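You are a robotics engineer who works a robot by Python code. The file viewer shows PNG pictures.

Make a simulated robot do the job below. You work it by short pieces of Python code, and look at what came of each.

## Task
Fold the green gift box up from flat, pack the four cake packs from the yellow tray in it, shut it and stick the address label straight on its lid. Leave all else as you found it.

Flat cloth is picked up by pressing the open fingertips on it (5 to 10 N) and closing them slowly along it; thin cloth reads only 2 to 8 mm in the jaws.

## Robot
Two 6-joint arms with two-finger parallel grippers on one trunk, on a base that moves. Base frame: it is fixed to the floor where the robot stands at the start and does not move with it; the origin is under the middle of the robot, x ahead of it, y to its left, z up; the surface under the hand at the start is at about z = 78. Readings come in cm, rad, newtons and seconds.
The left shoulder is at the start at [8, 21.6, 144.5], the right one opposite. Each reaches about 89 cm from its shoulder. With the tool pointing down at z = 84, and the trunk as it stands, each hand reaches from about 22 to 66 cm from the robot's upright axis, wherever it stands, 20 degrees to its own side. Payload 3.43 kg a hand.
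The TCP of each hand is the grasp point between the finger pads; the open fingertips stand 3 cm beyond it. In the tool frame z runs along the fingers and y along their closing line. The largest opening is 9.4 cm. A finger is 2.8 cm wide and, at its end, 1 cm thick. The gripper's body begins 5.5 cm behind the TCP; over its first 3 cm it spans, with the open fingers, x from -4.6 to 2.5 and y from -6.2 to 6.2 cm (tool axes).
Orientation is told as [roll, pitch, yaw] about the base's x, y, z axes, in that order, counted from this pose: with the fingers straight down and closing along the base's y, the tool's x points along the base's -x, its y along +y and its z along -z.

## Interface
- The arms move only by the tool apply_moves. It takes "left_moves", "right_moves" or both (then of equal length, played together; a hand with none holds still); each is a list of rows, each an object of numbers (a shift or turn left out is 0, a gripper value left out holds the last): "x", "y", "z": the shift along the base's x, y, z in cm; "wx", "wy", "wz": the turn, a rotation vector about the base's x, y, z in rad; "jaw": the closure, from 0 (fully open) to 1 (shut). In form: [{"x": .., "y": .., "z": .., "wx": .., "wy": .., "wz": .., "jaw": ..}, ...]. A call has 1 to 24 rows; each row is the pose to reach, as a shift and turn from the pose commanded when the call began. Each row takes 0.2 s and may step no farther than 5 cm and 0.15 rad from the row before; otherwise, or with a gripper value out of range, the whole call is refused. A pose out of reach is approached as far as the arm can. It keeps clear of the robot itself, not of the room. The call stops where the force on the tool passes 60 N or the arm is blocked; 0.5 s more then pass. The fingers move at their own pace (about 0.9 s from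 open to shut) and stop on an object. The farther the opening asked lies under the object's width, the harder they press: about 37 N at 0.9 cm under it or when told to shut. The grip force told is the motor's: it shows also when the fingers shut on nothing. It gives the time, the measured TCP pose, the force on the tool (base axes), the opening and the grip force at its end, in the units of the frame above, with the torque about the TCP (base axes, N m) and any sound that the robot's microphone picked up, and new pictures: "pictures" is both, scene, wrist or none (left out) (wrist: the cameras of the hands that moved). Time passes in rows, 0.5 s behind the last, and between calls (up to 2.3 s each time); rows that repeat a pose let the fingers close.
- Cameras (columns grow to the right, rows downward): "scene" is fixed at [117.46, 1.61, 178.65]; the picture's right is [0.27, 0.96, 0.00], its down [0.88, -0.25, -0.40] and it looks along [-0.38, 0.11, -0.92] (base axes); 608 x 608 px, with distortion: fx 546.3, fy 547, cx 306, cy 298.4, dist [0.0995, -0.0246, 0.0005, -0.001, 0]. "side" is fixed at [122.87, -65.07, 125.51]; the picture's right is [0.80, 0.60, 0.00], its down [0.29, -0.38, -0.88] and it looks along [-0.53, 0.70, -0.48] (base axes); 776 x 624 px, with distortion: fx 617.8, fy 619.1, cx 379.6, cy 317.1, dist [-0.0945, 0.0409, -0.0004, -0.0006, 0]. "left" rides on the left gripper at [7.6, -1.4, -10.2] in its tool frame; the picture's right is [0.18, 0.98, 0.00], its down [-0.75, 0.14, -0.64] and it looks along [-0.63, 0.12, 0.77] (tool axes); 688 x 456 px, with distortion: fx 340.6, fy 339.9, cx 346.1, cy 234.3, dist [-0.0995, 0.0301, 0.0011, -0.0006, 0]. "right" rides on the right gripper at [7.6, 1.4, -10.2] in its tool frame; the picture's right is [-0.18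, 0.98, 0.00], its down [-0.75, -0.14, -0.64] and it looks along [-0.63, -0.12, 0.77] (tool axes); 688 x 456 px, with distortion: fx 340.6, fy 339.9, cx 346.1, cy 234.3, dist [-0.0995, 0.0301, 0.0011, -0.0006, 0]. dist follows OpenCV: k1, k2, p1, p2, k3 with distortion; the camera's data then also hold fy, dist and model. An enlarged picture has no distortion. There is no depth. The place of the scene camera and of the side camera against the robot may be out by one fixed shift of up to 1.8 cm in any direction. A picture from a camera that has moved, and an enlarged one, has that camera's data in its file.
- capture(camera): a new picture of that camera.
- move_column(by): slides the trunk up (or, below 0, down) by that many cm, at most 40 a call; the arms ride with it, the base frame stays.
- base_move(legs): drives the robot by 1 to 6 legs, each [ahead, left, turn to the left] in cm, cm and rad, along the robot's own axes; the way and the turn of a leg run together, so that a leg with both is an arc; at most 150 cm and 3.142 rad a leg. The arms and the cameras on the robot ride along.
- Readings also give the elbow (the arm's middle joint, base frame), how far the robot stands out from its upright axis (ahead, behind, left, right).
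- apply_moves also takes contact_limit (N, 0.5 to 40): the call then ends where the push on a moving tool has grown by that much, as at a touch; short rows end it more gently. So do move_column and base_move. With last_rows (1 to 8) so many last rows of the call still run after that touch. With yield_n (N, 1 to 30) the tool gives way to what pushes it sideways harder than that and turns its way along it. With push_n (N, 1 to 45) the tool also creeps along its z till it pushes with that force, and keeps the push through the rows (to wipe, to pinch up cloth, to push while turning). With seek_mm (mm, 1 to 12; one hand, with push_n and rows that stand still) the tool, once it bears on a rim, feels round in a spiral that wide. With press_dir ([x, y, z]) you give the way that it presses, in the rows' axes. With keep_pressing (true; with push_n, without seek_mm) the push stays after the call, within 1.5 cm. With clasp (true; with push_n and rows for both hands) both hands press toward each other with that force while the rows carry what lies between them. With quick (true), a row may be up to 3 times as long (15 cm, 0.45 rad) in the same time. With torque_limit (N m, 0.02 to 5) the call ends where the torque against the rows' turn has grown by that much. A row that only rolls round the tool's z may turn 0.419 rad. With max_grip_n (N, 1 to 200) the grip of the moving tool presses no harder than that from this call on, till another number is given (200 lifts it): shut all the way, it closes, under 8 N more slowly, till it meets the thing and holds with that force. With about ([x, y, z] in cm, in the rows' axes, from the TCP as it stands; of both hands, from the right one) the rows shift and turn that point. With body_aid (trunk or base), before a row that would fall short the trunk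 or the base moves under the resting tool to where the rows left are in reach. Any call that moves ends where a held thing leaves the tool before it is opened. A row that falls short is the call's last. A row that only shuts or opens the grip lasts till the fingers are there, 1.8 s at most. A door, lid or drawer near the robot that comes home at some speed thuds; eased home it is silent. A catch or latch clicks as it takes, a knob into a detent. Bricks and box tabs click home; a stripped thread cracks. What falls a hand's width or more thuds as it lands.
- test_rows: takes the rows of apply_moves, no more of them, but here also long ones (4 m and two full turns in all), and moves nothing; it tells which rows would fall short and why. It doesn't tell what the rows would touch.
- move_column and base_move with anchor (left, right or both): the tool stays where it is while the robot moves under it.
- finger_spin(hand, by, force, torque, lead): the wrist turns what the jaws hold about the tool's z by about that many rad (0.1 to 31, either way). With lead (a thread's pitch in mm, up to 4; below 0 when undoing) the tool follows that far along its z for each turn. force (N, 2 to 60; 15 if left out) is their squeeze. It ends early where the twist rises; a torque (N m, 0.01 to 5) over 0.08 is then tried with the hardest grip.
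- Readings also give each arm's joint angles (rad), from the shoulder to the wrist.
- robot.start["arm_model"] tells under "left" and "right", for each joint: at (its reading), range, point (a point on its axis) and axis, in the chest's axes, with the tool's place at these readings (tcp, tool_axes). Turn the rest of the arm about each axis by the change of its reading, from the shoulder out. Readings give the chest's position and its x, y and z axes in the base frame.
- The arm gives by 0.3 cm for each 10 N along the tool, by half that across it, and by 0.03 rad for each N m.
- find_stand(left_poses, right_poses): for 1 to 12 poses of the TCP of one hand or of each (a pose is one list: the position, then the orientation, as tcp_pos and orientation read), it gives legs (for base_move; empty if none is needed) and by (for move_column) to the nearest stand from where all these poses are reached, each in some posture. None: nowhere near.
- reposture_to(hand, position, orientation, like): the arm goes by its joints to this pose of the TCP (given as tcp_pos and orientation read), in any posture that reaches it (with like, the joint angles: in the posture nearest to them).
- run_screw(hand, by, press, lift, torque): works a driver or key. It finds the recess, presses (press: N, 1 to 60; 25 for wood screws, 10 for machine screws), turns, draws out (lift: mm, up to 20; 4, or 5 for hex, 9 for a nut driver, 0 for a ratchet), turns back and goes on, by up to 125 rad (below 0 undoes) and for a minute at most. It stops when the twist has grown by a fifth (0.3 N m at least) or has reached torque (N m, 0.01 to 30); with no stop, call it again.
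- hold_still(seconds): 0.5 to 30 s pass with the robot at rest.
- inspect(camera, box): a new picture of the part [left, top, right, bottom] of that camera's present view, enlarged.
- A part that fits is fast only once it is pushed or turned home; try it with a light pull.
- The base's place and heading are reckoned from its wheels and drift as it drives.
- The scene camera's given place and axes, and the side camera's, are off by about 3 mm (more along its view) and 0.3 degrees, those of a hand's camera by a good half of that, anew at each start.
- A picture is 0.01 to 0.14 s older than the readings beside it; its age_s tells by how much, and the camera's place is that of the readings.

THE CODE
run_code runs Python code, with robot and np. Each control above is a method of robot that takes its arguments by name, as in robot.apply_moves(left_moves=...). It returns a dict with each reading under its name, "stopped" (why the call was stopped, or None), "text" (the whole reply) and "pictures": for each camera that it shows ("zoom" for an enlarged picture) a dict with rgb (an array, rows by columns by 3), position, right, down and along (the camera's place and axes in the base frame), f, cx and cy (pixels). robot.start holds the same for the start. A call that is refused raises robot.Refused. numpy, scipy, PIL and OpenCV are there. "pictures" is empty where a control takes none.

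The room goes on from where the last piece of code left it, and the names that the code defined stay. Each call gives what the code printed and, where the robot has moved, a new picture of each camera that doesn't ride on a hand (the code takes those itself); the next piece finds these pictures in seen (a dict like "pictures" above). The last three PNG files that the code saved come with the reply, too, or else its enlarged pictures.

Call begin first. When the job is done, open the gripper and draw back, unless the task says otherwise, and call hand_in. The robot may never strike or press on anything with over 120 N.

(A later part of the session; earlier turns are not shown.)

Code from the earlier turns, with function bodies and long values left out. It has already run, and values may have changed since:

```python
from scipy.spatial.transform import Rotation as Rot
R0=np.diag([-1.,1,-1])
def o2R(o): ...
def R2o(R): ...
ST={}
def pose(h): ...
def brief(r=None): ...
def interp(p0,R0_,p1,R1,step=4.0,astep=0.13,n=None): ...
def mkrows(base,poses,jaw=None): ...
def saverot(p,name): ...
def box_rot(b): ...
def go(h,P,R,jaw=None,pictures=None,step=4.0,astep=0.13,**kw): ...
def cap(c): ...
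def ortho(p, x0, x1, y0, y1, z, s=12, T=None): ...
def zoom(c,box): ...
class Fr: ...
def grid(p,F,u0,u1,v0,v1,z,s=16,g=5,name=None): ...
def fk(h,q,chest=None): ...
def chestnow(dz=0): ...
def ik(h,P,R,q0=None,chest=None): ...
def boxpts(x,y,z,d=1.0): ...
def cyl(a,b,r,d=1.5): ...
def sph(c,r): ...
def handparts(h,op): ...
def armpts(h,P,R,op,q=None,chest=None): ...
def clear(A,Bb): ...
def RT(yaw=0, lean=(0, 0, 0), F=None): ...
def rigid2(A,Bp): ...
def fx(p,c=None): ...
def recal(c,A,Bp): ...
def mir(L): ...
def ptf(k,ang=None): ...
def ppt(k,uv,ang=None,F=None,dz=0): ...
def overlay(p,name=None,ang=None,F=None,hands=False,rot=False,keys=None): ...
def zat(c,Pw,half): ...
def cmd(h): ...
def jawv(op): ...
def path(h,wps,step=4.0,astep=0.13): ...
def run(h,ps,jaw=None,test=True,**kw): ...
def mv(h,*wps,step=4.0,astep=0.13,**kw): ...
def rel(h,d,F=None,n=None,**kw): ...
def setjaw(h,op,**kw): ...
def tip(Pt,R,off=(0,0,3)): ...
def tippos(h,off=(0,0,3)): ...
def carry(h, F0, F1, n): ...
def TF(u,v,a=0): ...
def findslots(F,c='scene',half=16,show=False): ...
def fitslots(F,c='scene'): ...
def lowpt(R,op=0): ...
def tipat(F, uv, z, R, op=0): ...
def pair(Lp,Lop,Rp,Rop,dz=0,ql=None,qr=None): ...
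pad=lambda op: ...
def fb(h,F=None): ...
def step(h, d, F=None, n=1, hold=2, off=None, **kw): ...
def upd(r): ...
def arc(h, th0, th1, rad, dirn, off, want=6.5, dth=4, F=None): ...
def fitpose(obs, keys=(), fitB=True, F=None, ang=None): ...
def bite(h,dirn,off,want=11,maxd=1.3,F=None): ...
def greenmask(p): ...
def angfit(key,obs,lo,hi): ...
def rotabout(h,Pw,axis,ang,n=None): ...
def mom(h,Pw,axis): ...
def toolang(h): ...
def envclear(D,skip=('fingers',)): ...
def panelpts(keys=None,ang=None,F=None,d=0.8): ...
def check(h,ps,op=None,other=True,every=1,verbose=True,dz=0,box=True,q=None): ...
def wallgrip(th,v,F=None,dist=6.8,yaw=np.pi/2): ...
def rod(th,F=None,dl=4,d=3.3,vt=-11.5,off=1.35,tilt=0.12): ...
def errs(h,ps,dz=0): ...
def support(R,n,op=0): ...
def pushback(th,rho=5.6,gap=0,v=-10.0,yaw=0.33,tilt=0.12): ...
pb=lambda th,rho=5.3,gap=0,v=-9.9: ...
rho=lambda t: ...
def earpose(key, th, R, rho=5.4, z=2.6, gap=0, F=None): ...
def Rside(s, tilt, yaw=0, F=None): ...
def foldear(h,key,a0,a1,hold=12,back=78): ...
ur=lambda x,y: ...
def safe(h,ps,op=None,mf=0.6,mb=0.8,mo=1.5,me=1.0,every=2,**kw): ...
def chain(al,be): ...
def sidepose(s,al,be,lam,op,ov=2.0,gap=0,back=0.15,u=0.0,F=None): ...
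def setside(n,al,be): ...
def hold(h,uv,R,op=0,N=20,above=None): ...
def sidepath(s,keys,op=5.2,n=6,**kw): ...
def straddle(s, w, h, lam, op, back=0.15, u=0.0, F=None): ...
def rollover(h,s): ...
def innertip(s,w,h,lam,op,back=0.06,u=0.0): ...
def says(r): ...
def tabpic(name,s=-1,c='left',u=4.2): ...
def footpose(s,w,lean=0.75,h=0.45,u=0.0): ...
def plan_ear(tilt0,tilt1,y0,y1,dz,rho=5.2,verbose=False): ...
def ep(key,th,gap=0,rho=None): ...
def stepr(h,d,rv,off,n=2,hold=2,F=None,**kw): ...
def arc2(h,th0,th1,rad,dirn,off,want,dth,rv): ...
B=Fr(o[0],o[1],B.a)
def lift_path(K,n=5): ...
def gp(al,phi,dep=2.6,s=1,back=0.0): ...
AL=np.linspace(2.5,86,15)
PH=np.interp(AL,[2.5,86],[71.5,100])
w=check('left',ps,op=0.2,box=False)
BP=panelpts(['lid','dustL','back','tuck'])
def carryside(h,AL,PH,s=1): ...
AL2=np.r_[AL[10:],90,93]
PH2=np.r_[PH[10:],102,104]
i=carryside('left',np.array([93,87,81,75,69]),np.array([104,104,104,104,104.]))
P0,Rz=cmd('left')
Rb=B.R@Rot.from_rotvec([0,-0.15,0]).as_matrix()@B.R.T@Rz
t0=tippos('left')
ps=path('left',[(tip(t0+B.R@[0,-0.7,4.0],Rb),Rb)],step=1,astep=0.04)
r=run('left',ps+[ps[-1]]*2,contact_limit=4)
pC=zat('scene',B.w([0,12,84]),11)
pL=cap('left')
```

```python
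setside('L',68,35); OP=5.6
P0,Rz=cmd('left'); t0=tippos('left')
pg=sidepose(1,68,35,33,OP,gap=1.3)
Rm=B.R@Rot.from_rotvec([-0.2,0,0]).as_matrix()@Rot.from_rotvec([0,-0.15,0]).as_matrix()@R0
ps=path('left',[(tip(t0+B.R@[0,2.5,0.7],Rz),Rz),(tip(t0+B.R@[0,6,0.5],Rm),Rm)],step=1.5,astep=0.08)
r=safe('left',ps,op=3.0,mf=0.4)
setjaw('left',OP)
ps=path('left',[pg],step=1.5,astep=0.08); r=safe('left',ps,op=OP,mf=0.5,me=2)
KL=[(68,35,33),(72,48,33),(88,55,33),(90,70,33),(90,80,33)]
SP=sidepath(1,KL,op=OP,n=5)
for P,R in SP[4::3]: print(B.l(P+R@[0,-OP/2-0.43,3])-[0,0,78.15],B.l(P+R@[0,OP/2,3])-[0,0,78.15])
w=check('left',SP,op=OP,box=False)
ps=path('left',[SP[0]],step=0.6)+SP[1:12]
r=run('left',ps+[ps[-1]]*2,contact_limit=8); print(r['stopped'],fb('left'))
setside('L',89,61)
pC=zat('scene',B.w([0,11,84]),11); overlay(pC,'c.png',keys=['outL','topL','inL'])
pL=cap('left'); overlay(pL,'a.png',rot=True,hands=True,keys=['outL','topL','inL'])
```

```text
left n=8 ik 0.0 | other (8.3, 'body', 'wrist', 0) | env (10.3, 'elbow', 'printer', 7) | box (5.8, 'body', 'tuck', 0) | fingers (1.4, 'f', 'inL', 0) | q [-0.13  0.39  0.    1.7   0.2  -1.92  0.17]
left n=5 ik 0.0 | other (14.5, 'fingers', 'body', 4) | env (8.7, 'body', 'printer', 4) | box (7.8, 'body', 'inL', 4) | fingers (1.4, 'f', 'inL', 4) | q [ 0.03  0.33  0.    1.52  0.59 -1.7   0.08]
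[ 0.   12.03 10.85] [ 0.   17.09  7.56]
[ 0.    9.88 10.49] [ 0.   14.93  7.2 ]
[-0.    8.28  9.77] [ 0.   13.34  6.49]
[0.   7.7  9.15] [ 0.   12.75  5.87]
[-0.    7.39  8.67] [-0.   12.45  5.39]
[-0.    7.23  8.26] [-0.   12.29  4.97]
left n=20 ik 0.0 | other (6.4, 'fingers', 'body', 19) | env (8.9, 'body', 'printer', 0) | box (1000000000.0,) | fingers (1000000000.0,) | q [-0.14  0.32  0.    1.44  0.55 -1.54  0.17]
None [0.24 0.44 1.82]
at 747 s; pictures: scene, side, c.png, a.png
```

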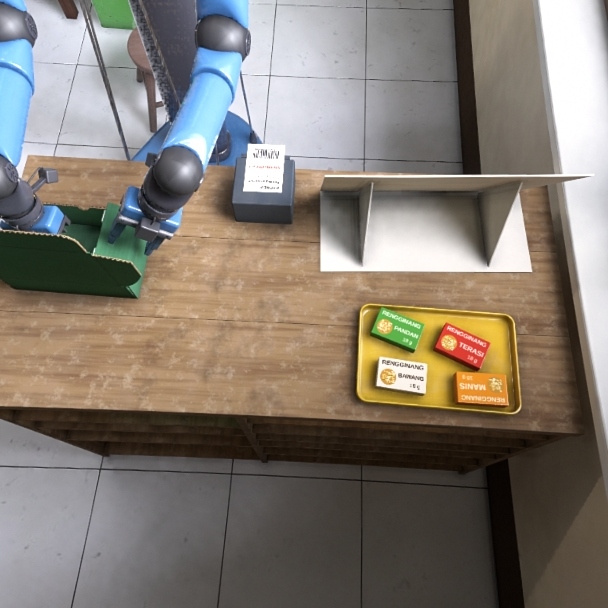

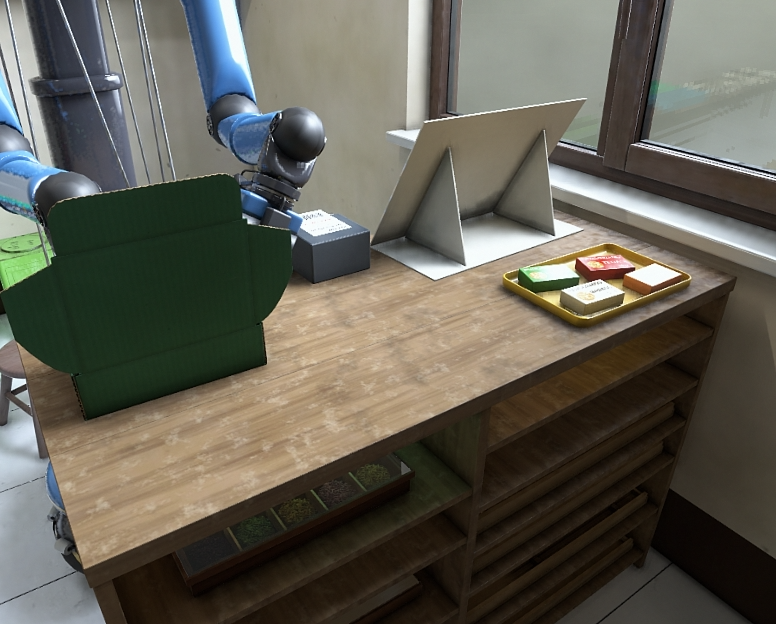

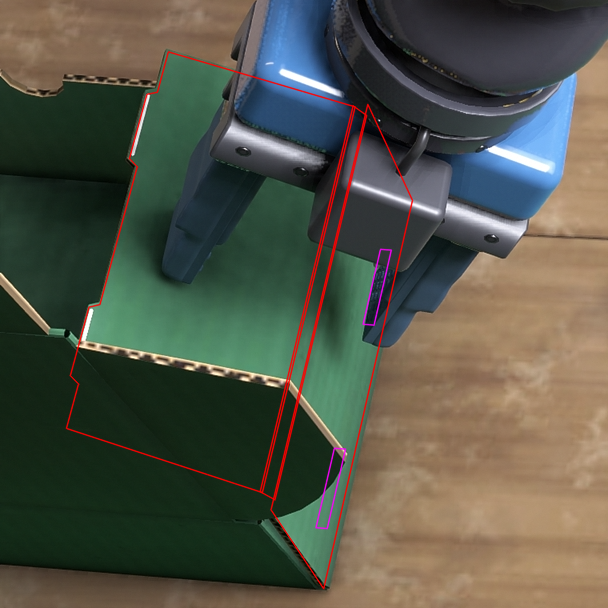

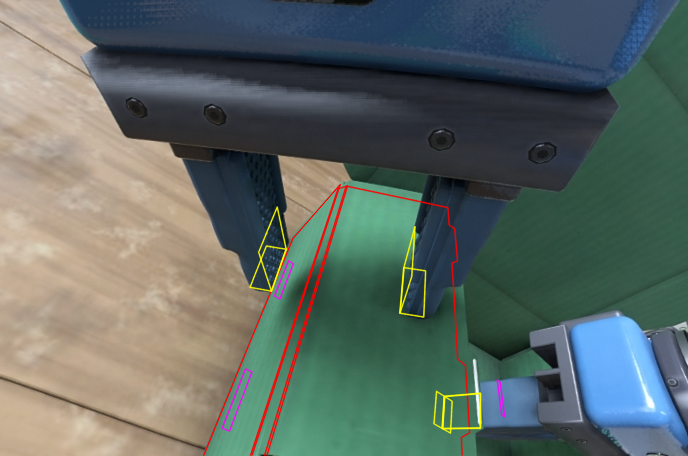

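```python
def gs(h,s,w,hh,lam,op,lim=14,back=0.15):
    ps=path(h,[straddle(s,w,hh,lam,op,back=back)],step=0.4,astep=0.03); r=run(h,ps+[ps[-1]]*2,contact_limit=lim); print((w,hh,lam,op),fb(h),ST[h+'_opening'],ST[h+'_grip_force'],says(r)); return r['stopped']
ps=path('left',[SP[12]],step=0.6)+SP[13:]
r=run('left',ps+[ps[-1]]*2,contact_limit=8); print(r['stopped'],fb('left'))
if not r['stopped']:
  if not gs('left',1,12.15,4.6,20,OP):
    if not gs('left',1,12.15,4.6,9,OP):
      if not gs('left',1,12.75,4.8,9,OP):
        setjaw('left',4.2,max_grip_n=30)
        gs('left',1,12.15,3.5,4,4.2)
setside('L',90,132)
pC=zat('scene',B.w([0,10,82]),11); overlay(pC,'c.png',keys=['outL','topL','inL'])
pL=cap('left'); overlay(pL,'a.png',rot=True,hands=True,keys=['outL','topL','inL'])
pR=cap('right'); overlay(pR,'b.png',rot=True,hands=True,keys=['outL','topL','inL'])
```

```text
None [-0.78  0.43  2.03]
(12.15, 4.6, 20, 5.6) [-0.58  0.4   2.07] 5.61 0.2 []
(12.15, 4.6, 9, 5.6) [-0.51  0.    1.28] 5.64 0.2 []
(12.75, 4.8, 9, 5.6) [-0.45 -0.77  1.32] 5.64 0.6 []
(12.15, 3.5, 4, 4.2) [-0.26 -0.31  1.54] 4.21 0.8 []
at 757 s; pictures: scene, side, c.png, a.png, b.png
```

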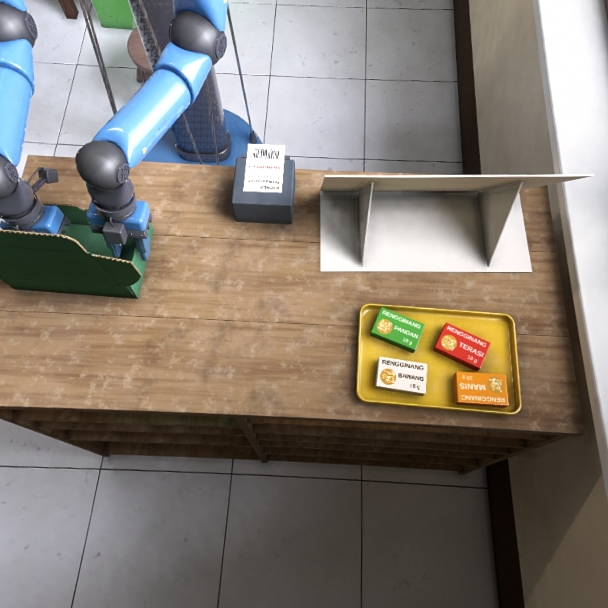

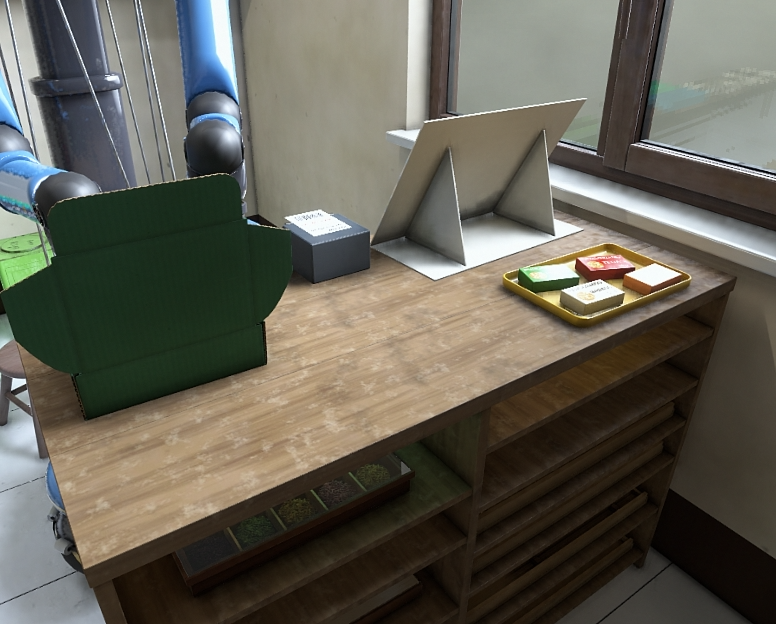

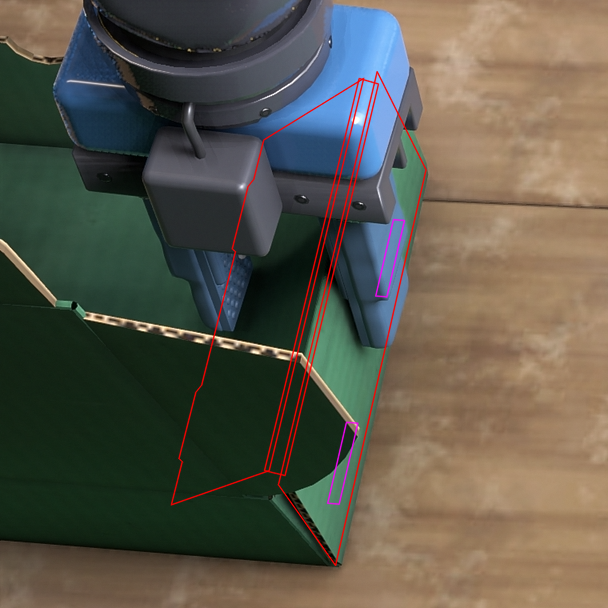

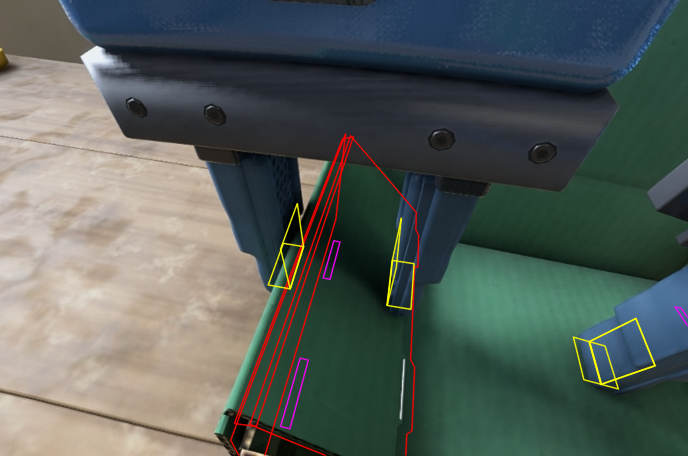

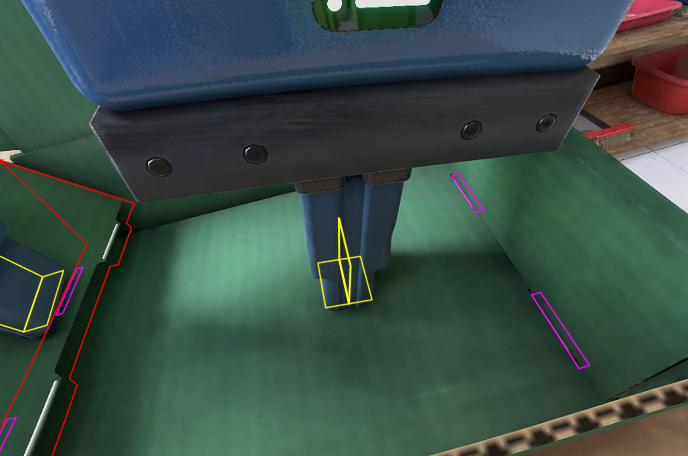

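```python
def gi(h,s,w,hh,lam,op,lim=14,back=0.06,u=0.0):
    ps=path(h,[innertip(s,w,hh,lam,op,back=back,u=u)],step=0.3,astep=0.03); r=run(h,ps+[ps[-1]]*2,contact_limit=lim)
    print((w,hh,lam,op),'at',(B.l(tippos(h,(0,-s*ST[h+'_opening']/2,3)))-[0,0,78.15]).round(2),'F',fb(h),ST[h+'_opening'],ST[h+'_grip_force'],says(r)); return r['stopped']
print(pair(innertip(1,11.1,1.0,-13,2.6),2.6,pose('right'),0))
r=upd(robot.apply_moves(right_moves=[{}]*8,push_n=36,press_dir=[0,0,-1],keep_pressing=True)); print(fb('right'))
def seq():
    if gs('left',1,12.65,3.3,3,4.2,back=0.12): return
    setjaw('left',3.2)
    if gi('left',1,9.05,2.4,0,3.2,back=0.1): return
    if gi('left',1,9.5,2.0,-3,3.2,back=0.08): return
    setjaw('left',2.6)
    if gi('left',1,10.1,1.4,-8,2.6): return
seq()
setside('L',90,167)
pL=cap('left'); overlay(pL,'a.png',rot=True,hands=True,keys=['outL','topL','inL'])
pR=cap('right'); saverot(pR,'b.png')
```

```text
err 0.00 0.00 clear (4.3, 'body', 'body') ql [-0.44  0.5   0.    1.1  -0.23 -1.63  0.36] qr [-0.14  0.31  0.    1.36  0.12 -1.55  0.21] lowL {'body': 86.4, 'cam': 89.3, 'wrist': 93.1, 'fore': 97.9}
[-2.22 -2.57 34.16]
(12.65, 3.3, 3, 4.2) [-0.6  -1.84  0.74] 4.21 1.3 []
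(9.05, 2.4, 0, 3.2) at [-0.15  9.6   2.43] F [-0.63  0.49  1.3 ] 2.43 6.3 []
(9.5, 2.0, -3, 3.2) at [0.04 9.15 2.05] F [-0.88 -1.19  1.48] 3.17 0.9 []
(10.1, 1.4, -8, 2.6) at [0.13 9.9  1.86] F [0.61 0.95 9.41] 2.72 5.1 []
at 766 s; pictures: scene, side, a.png, b.png
```

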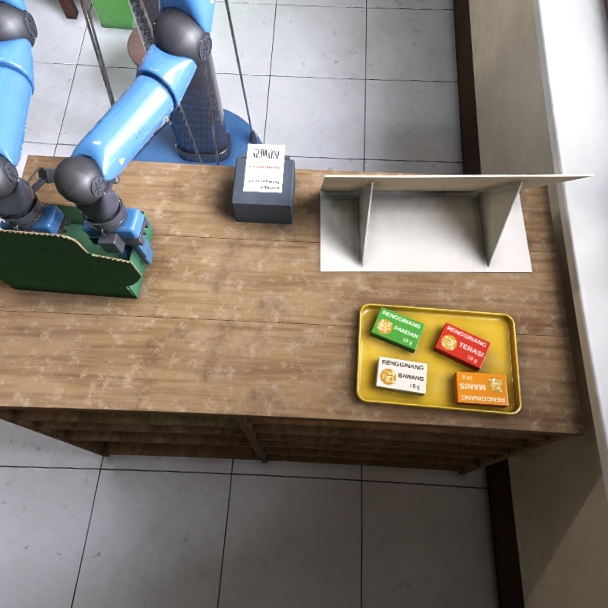

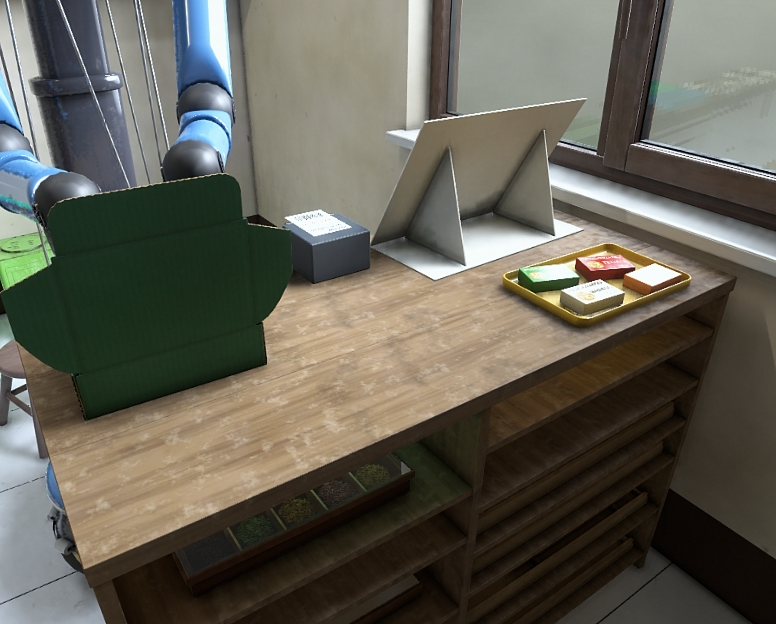

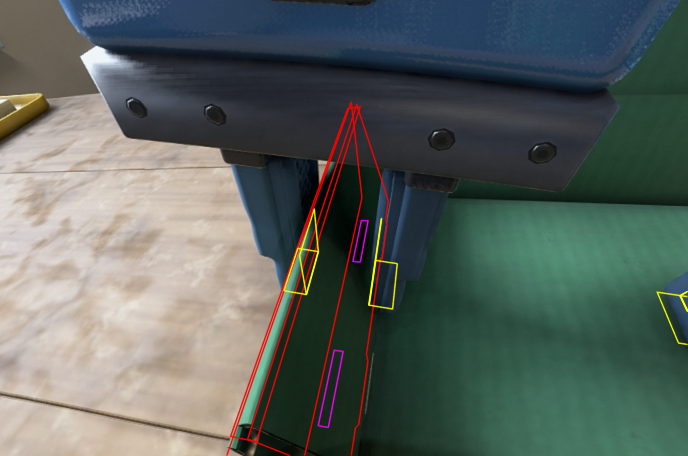

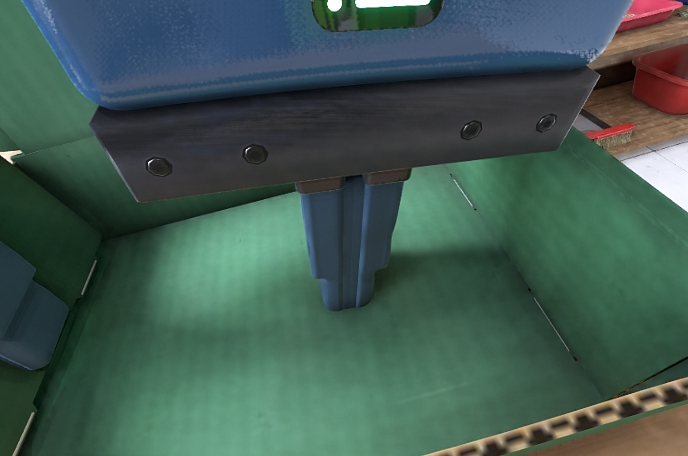

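```python
setjaw('left',3.1); print(fb('left'),ST['left_opening'])
for w,hh,lam in [(10.0,1.25,-11),(10.35,1.05,-13),(10.65,1.0,-13),(10.9,1.0,-13)]:
    if gi('left',1,w,hh,lam,3.1,lim=16): break
    if np.linalg.norm(fb('left'))>22: break
print(fb('right'),B.l(tippos('right')))
tabpic('a.png',s=1,c='left',u=-4.2); tabpic('b.png',s=1,c='right',u=4.2); saverot(cap('left'),'c.png')
```

```text
[-0.41 -0.85  0.26] 3.12
(10.0, 1.25, -11, 3.1) at [-0.02  9.89  0.87] F [ 0.42 -3.12  3.9 ] 3.2 3.4 []
(10.35, 1.05, -13, 3.1) at [-0.17 10.19  0.68] F [ 0.46 -6.06 -4.7 ] 3.2 3.1 []
(10.65, 1.0, -13, 3.1) at [-0.04 10.49  0.67] F [-0.77 -8.36 -9.02] 3.24 4.5 []
(10.9, 1.0, -13, 3.1) at [ 0.01 10.73  0.97] F [ 0.11 -8.22 -5.43] 3.19 4.1 []
[-2.78 -1.42 35.33] [ 0.44 -3.7  78.36]
at 772 s; pictures: scene, side, a.png, b.png, c.png
```

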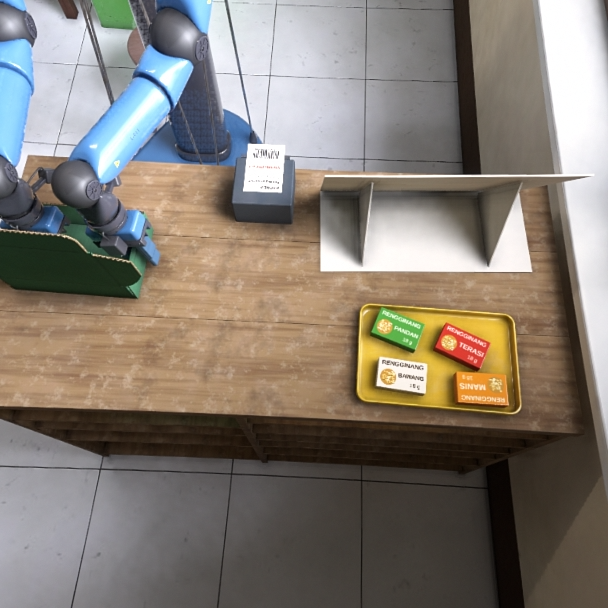

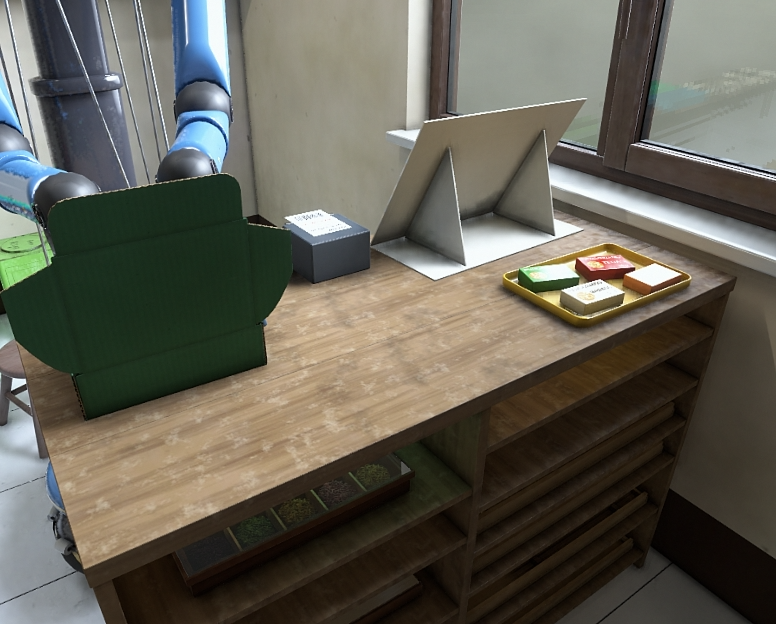

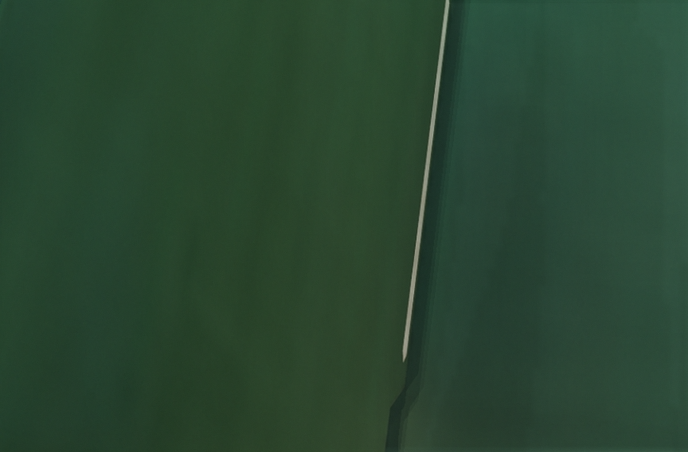

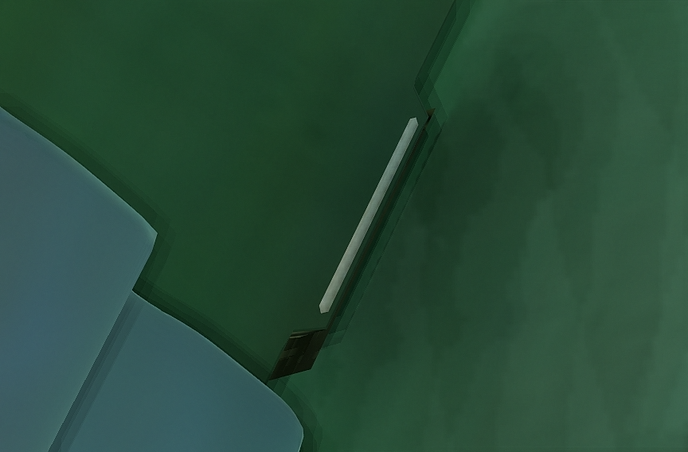

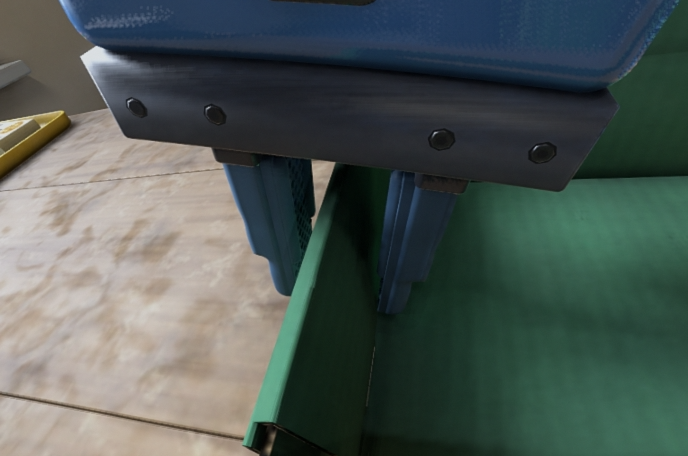

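```python
for d in ([0,0.15,0],[0,0.15,-0.1],[0,0.1,-0.2],[0,0.08,-0.2]):
    r=step('left',d,off=(0,-1.58,3)); 
    if np.linalg.norm(fb('left'))>24: break
print(fb('right'),B.l(tippos('right')))
tabpic('a.png',s=1,c='left',u=-4.2); tabpic('b.png',s=1,c='right',u=4.2); saverot(cap('left'),'c.png')
```

```text
step [ 0.09 10.87 79.12] F [-1.41 -6.94 -3.74]  
step [ 0.14 11.03 79.15] F [-1.56 -7.73 -1.69]  
step [ 0.14 11.03 79.15] F [-2.48 -8.22  2.39]  
step [ 0.05 11.07 79.25] F [-2.76 -9.15  5.33]  
[-1.03 -0.39 34.37] [ 0.43 -3.7  78.37]
at 775 s; pictures: scene, side, a.png, b.png, c.png
```

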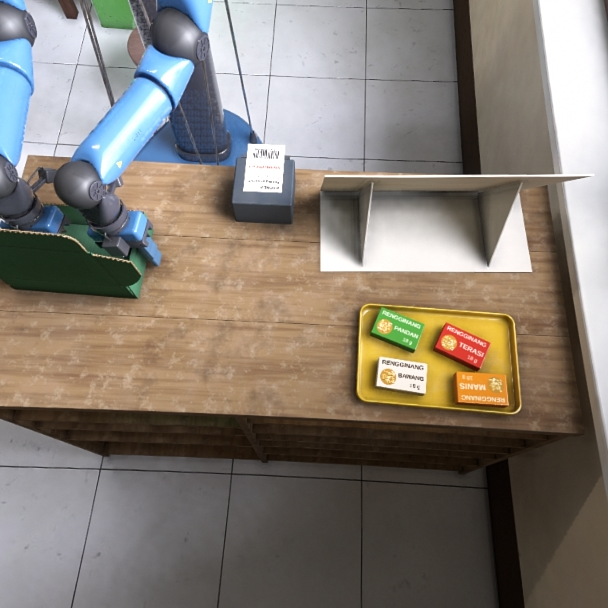

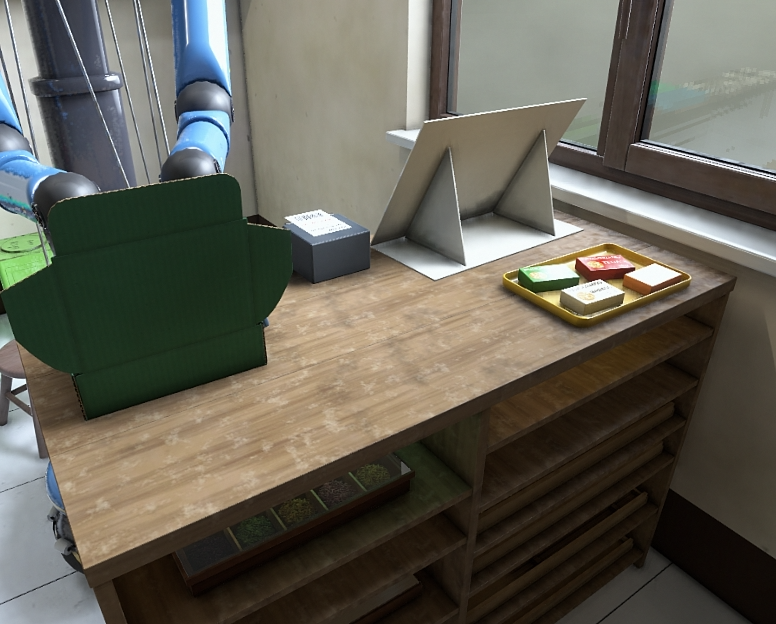

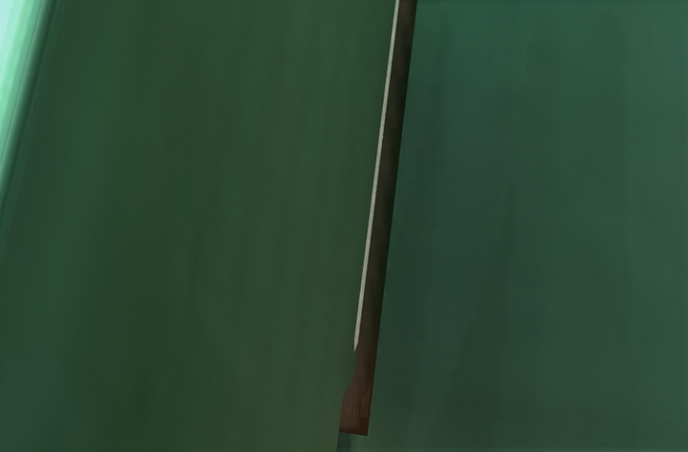

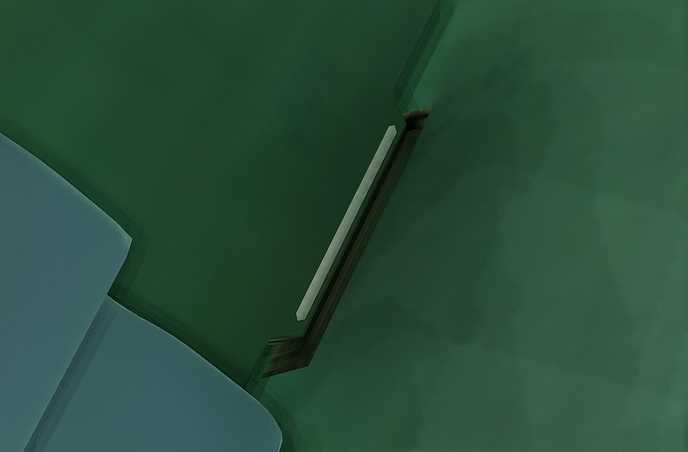

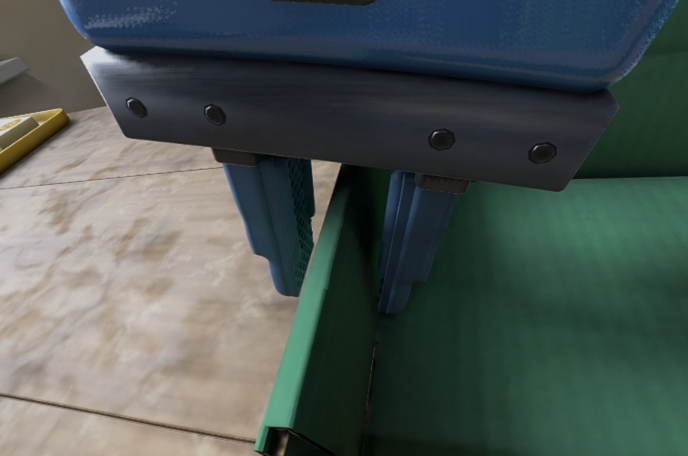

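```python
for d in ([0.05,0.03,-0.2],[0.03,0.03,-0.2],[0,0.0,-0.2]):
    r=step('left',d,off=(0,-1.58,3)); print(says(r))
    if np.linalg.norm(fb('left'))>24: break
tabpic('a.png',s=1,c='left',u=-4.2); tabpic('b.png',s=1,c='right',u=4.2); saverot(cap('left'),'c.png')
```

```text
step [ 0.09 11.09 78.91] F [ -2.34 -10.47   5.79]  
[]
step [ 0.25 11.07 78.62] F [-1.1  -9.41  3.11]  
[]
step [ 0.33 11.08 78.68] F [-1.69 -8.78  5.41]  
[]
at 777 s; pictures: scene, side, a.png, b.png, c.png
```

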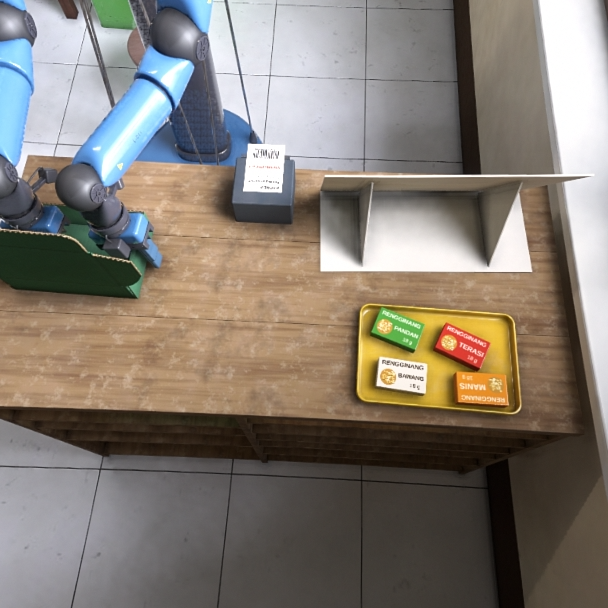

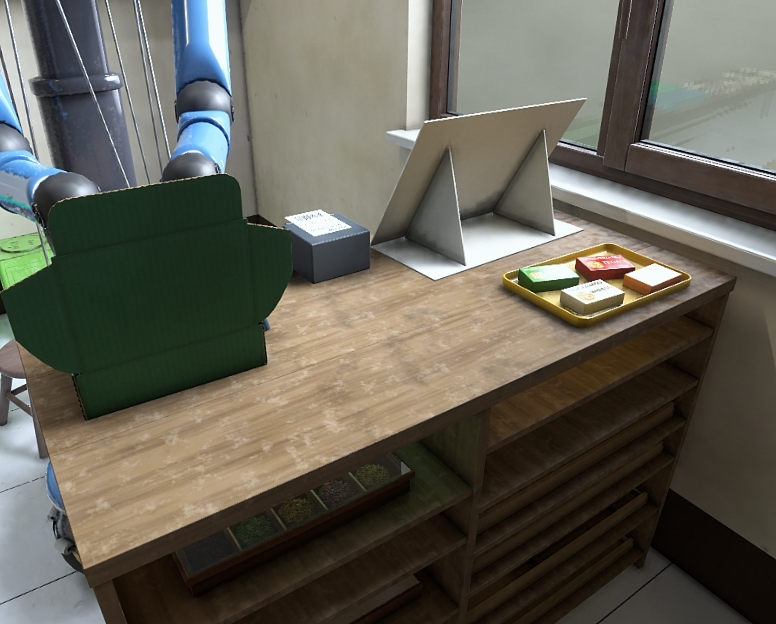

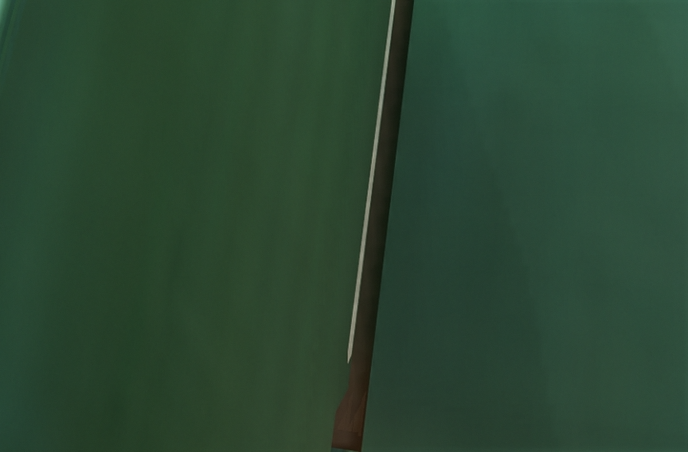

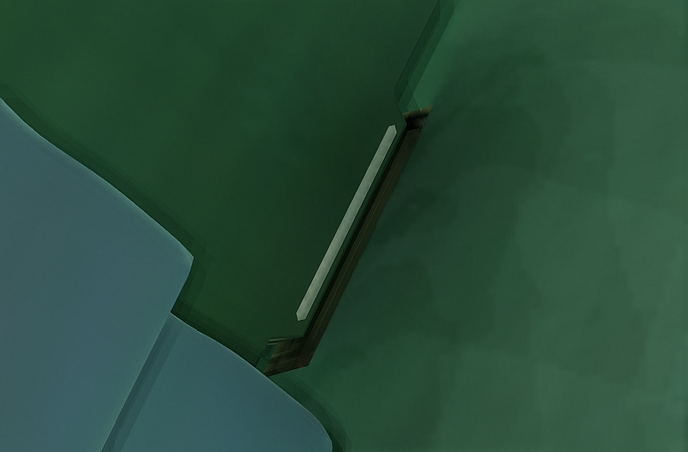

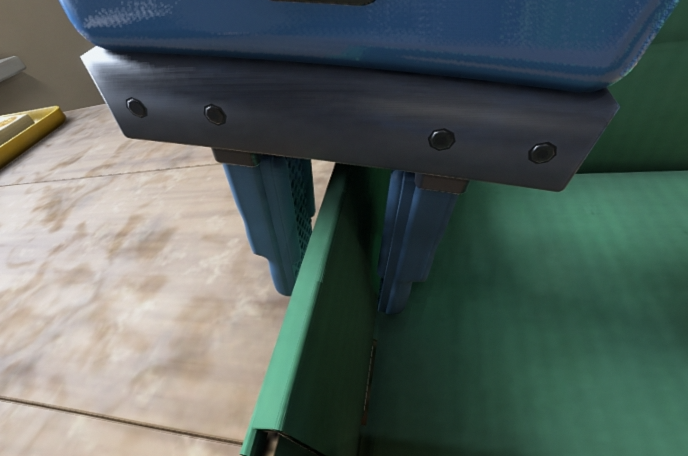

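```python
upd(robot.hold_still(seconds=20)); print(fb('left'))
for d in ([0,-0.15,0],[0,-0.15,0],[0,-0.15,0]):
    r=step('left',d,off=(0,-1.58,3))
setjaw('left',3.8); print(fb('left'))
tabpic('a.png',s=1,c='left',u=-4.2); tabpic('b.png',s=1,c='right',u=4.2); saverot(cap('left'),'c.png')
```

```text
[-1.43 -8.44  5.7 ]
step [ 0.37 11.11 78.65] F [-1.45 -5.08  6.46] stopped in row 3 (left hand): the held thing left the tool; the commanded pose is now the measured one 
step [ 0.37 11.07 78.66] F [-1.46 -0.31  0.81]  
step [ 0.24 10.88 78.56] F [-0.23  0.58  1.84]  
[-0.57  0.96  2.28]
at 800 s; pictures: scene, side, a.png, b.png, c.png
```

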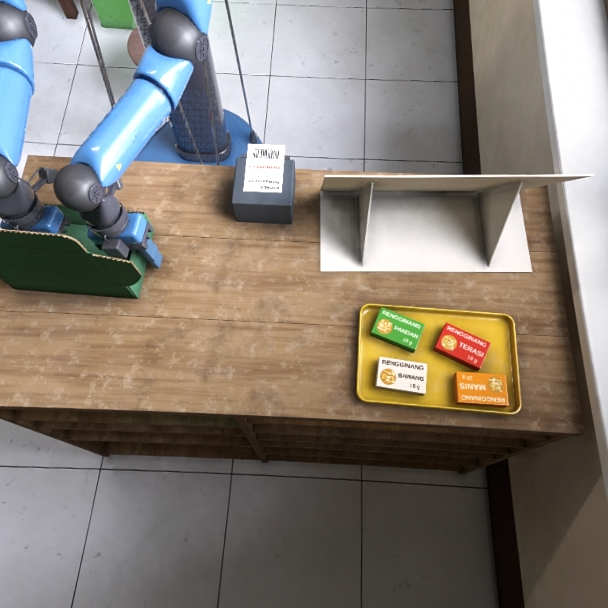

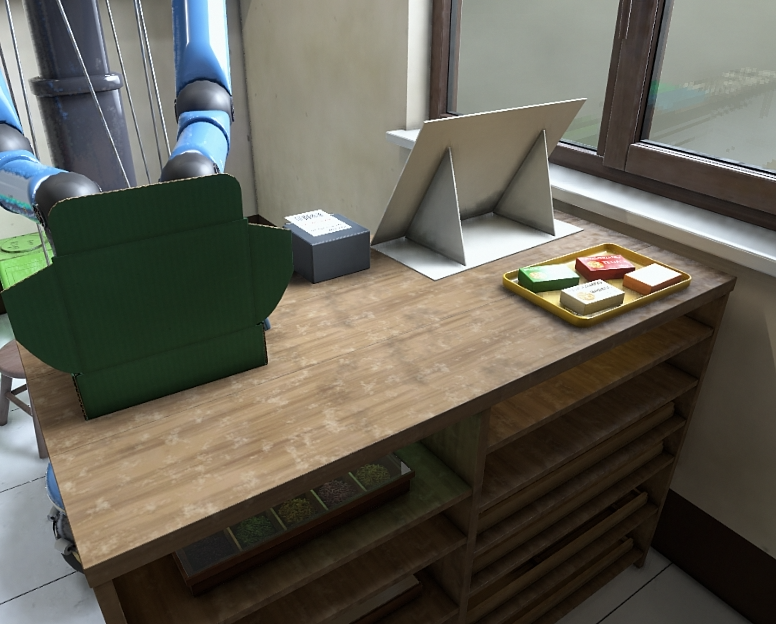

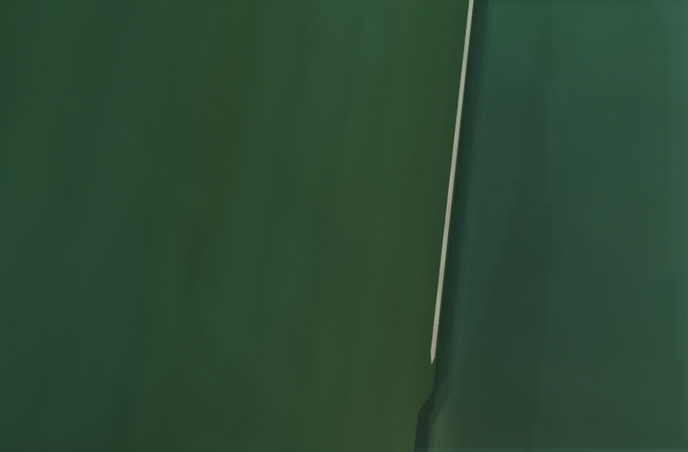

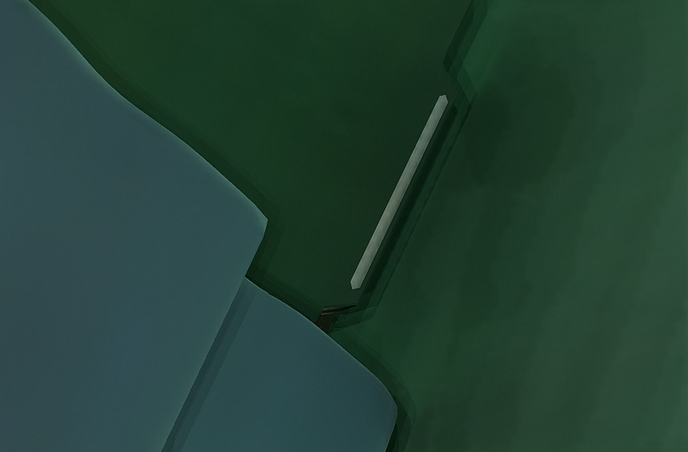

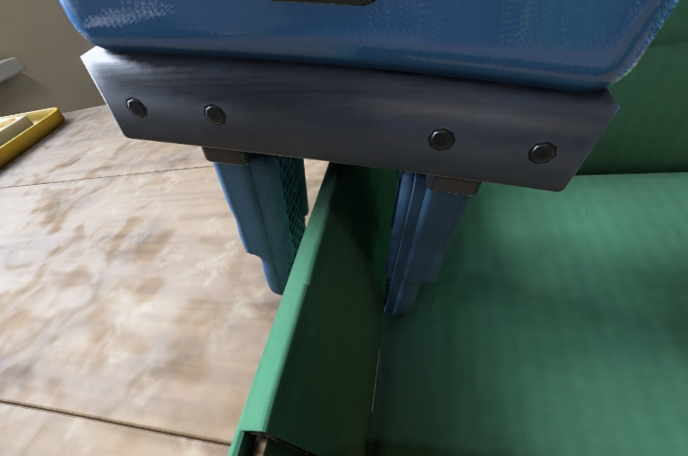

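```python
gi('left',1,10.0,1.3,-8,3.8)
setjaw('left',5.0)
gi('left',1,8.6,2.5,0,5.0,back=0.12)
gi('left',1,7.8,4.5,3,5.0,back=0.15)
ps=path('left',[innertip(1,8.0,9.5,8,5.0,back=0.15)],step=1); r=run('left',ps+[ps[-1]]*2,contact_limit=6); print(fb('left'),r['stopped'])
setside('L',80,160)
pL=cap('left'); overlay(pL,'a.png',rot=True,hands=True,keys=['outL','topL','inL'])
pR=cap('right'); overlay(pR,'b.png',rot=True,keys=['outL','topL','inL'])
pC=zat('scene',B.w([0,11,82]),11); overlay(pC,'c.png',keys=['outL','topL','inL'])
```

```text
(10.0, 1.3, -8, 3.8) at [-0.11  9.87  0.97] F [ 0.62 -0.86  0.48] 3.78 0.2 []
(8.6, 2.5, 0, 5.0) at [-0.15  8.65  2.27] F [0.34 0.02 0.44] 4.99 0.8 []
(7.8, 4.5, 3, 5.0) at [0.03 7.76 4.6 ] F [ 0.35 -0.36  0.13] 4.99 0.0 []
[ 0.09  0.02 -0.43] None
at 810 s; pictures: scene, side, a.png, b.png, c.png
```

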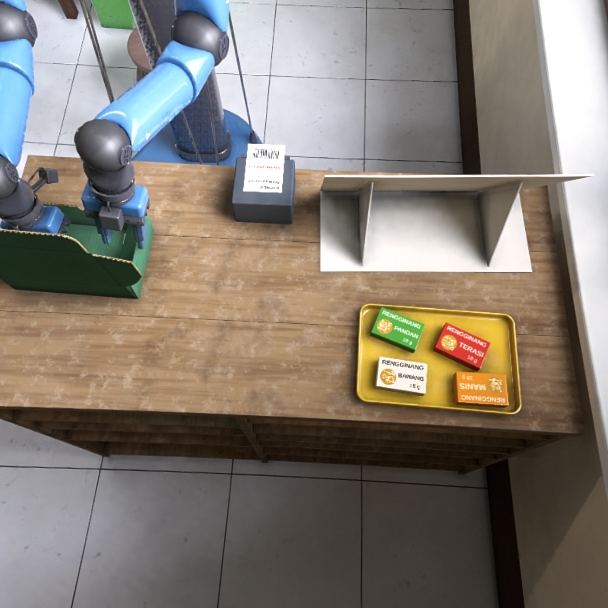

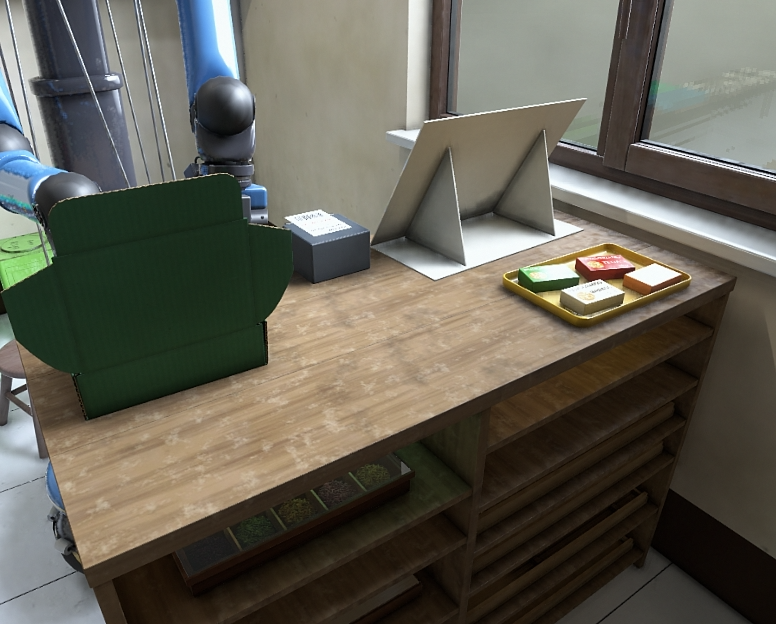

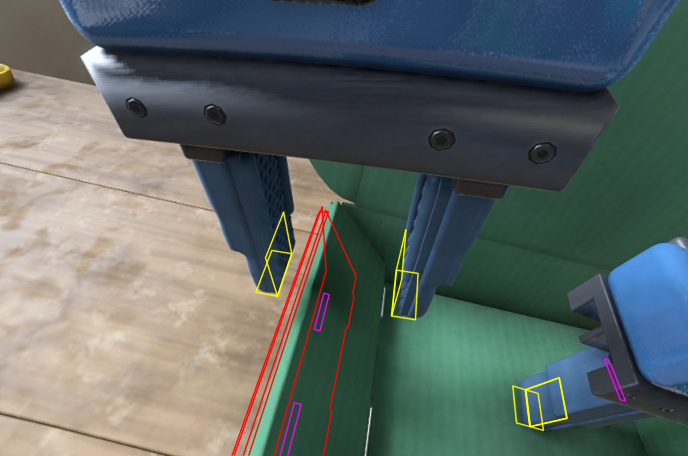

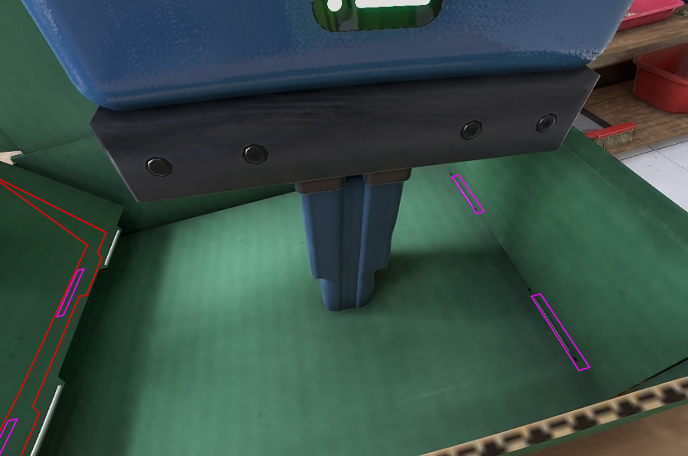

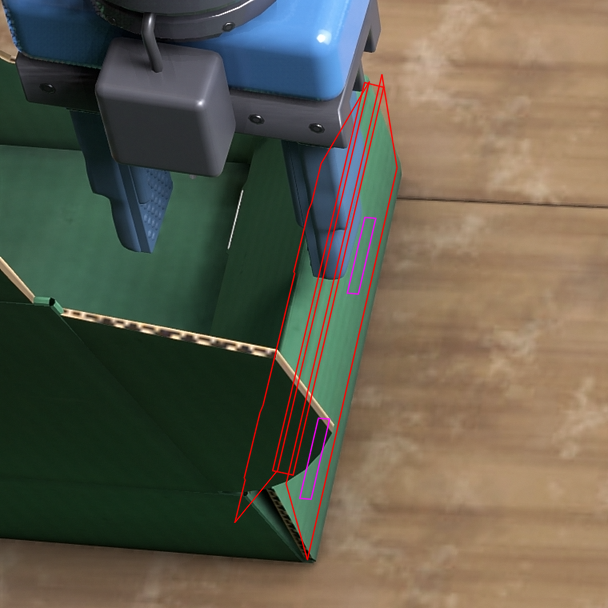

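```python
setside('L',85,148)
CP=lambda w,h,lam=50,op=1.4: straddle(1,w,h,lam,op,back=0.0)
ps=path('left',[straddle(1,15.5,9.5,25,3,back=0.08)],step=1.5,astep=0.1); safe('left',ps,op=5.0)
setjaw('left',1.4,max_grip_n=200); upd(robot.hold_still(seconds=0.8)); print(ST['left_opening'])
ps=path('left',[CP(15,8),CP(13.6,6.3)],step=1.0,astep=0.1); safe('left',ps,op=1.4,mf=0.2)
ps=path('left',[CP(12.15,6.25)],step=0.2); r=run('left',ps+[ps[-1]]*2,contact_limit=5); print(r['stopped'],fb('left'),B.l(tippos('left',pad(1.4)))-[0,0,78.15])
setside('L',90,148)
for a in [footpose(1,5.5,h=1.5),footpose(1,11,h=0.45)]: check('right',[a],op=0)
pC=zat('scene',B.w([0,11,84]),7); overlay(pC,'c.png',keys=['outL','topL','inL'],hands=True)
pL=cap('left'); overlay(pL,'a.png',rot=True,hands=True,keys=['outL','topL','inL'])
```

```text
left n=4 ik 0.0 | other (7.5, 'fingers', 'body', 0) | env (10.2, 'elbow', 'printer', 2) | box (5.0, 'body', 'dustL', 3) | fingers (2.6, 'f', 'topL', 0) | q [-0.11  0.39  0.    1.51  0.44 -1.76  0.19]
1.38
left n=8 ik 0.0 | other (11.6, 'fingers', 'body', 7) | env (6.9, 'cam', 'printer', 7) | box (5.0, 'body', 'dustL', 0) | fingers (0.9, 'f', 'outL', 7) | q [ 0.03  0.43  0.    1.14  0.87 -1.64 -0.06]
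None [ 0.03  0.51 -0.37] [-0.15 12.38  6.26]
right n=1 ik 0.0 | other (7.3, 'fingers', 'fingers', 0) | env (5.1, 'body', 'table', 0) | box (3.4, 'body', 'lid', 0) | fingers (1.7, 'f', 'base', 0) | q [-0.05  0.37  0.    1.17  0.75 -1.47  0.06]
right n=1 ik 0.0 | other (3.6, 'fingers', 'fingers', 0) | env (4.0, 'body', 'table', 0) | box (2.6, 'cam', 'front', 0) | fingers (0.2, 'f', 'inL', 0) | q [-0.17  0.4   0.    1.07  0.75 -1.35  0.1 ]
at 817 s; pictures: scene, side, c.png, a.png
```

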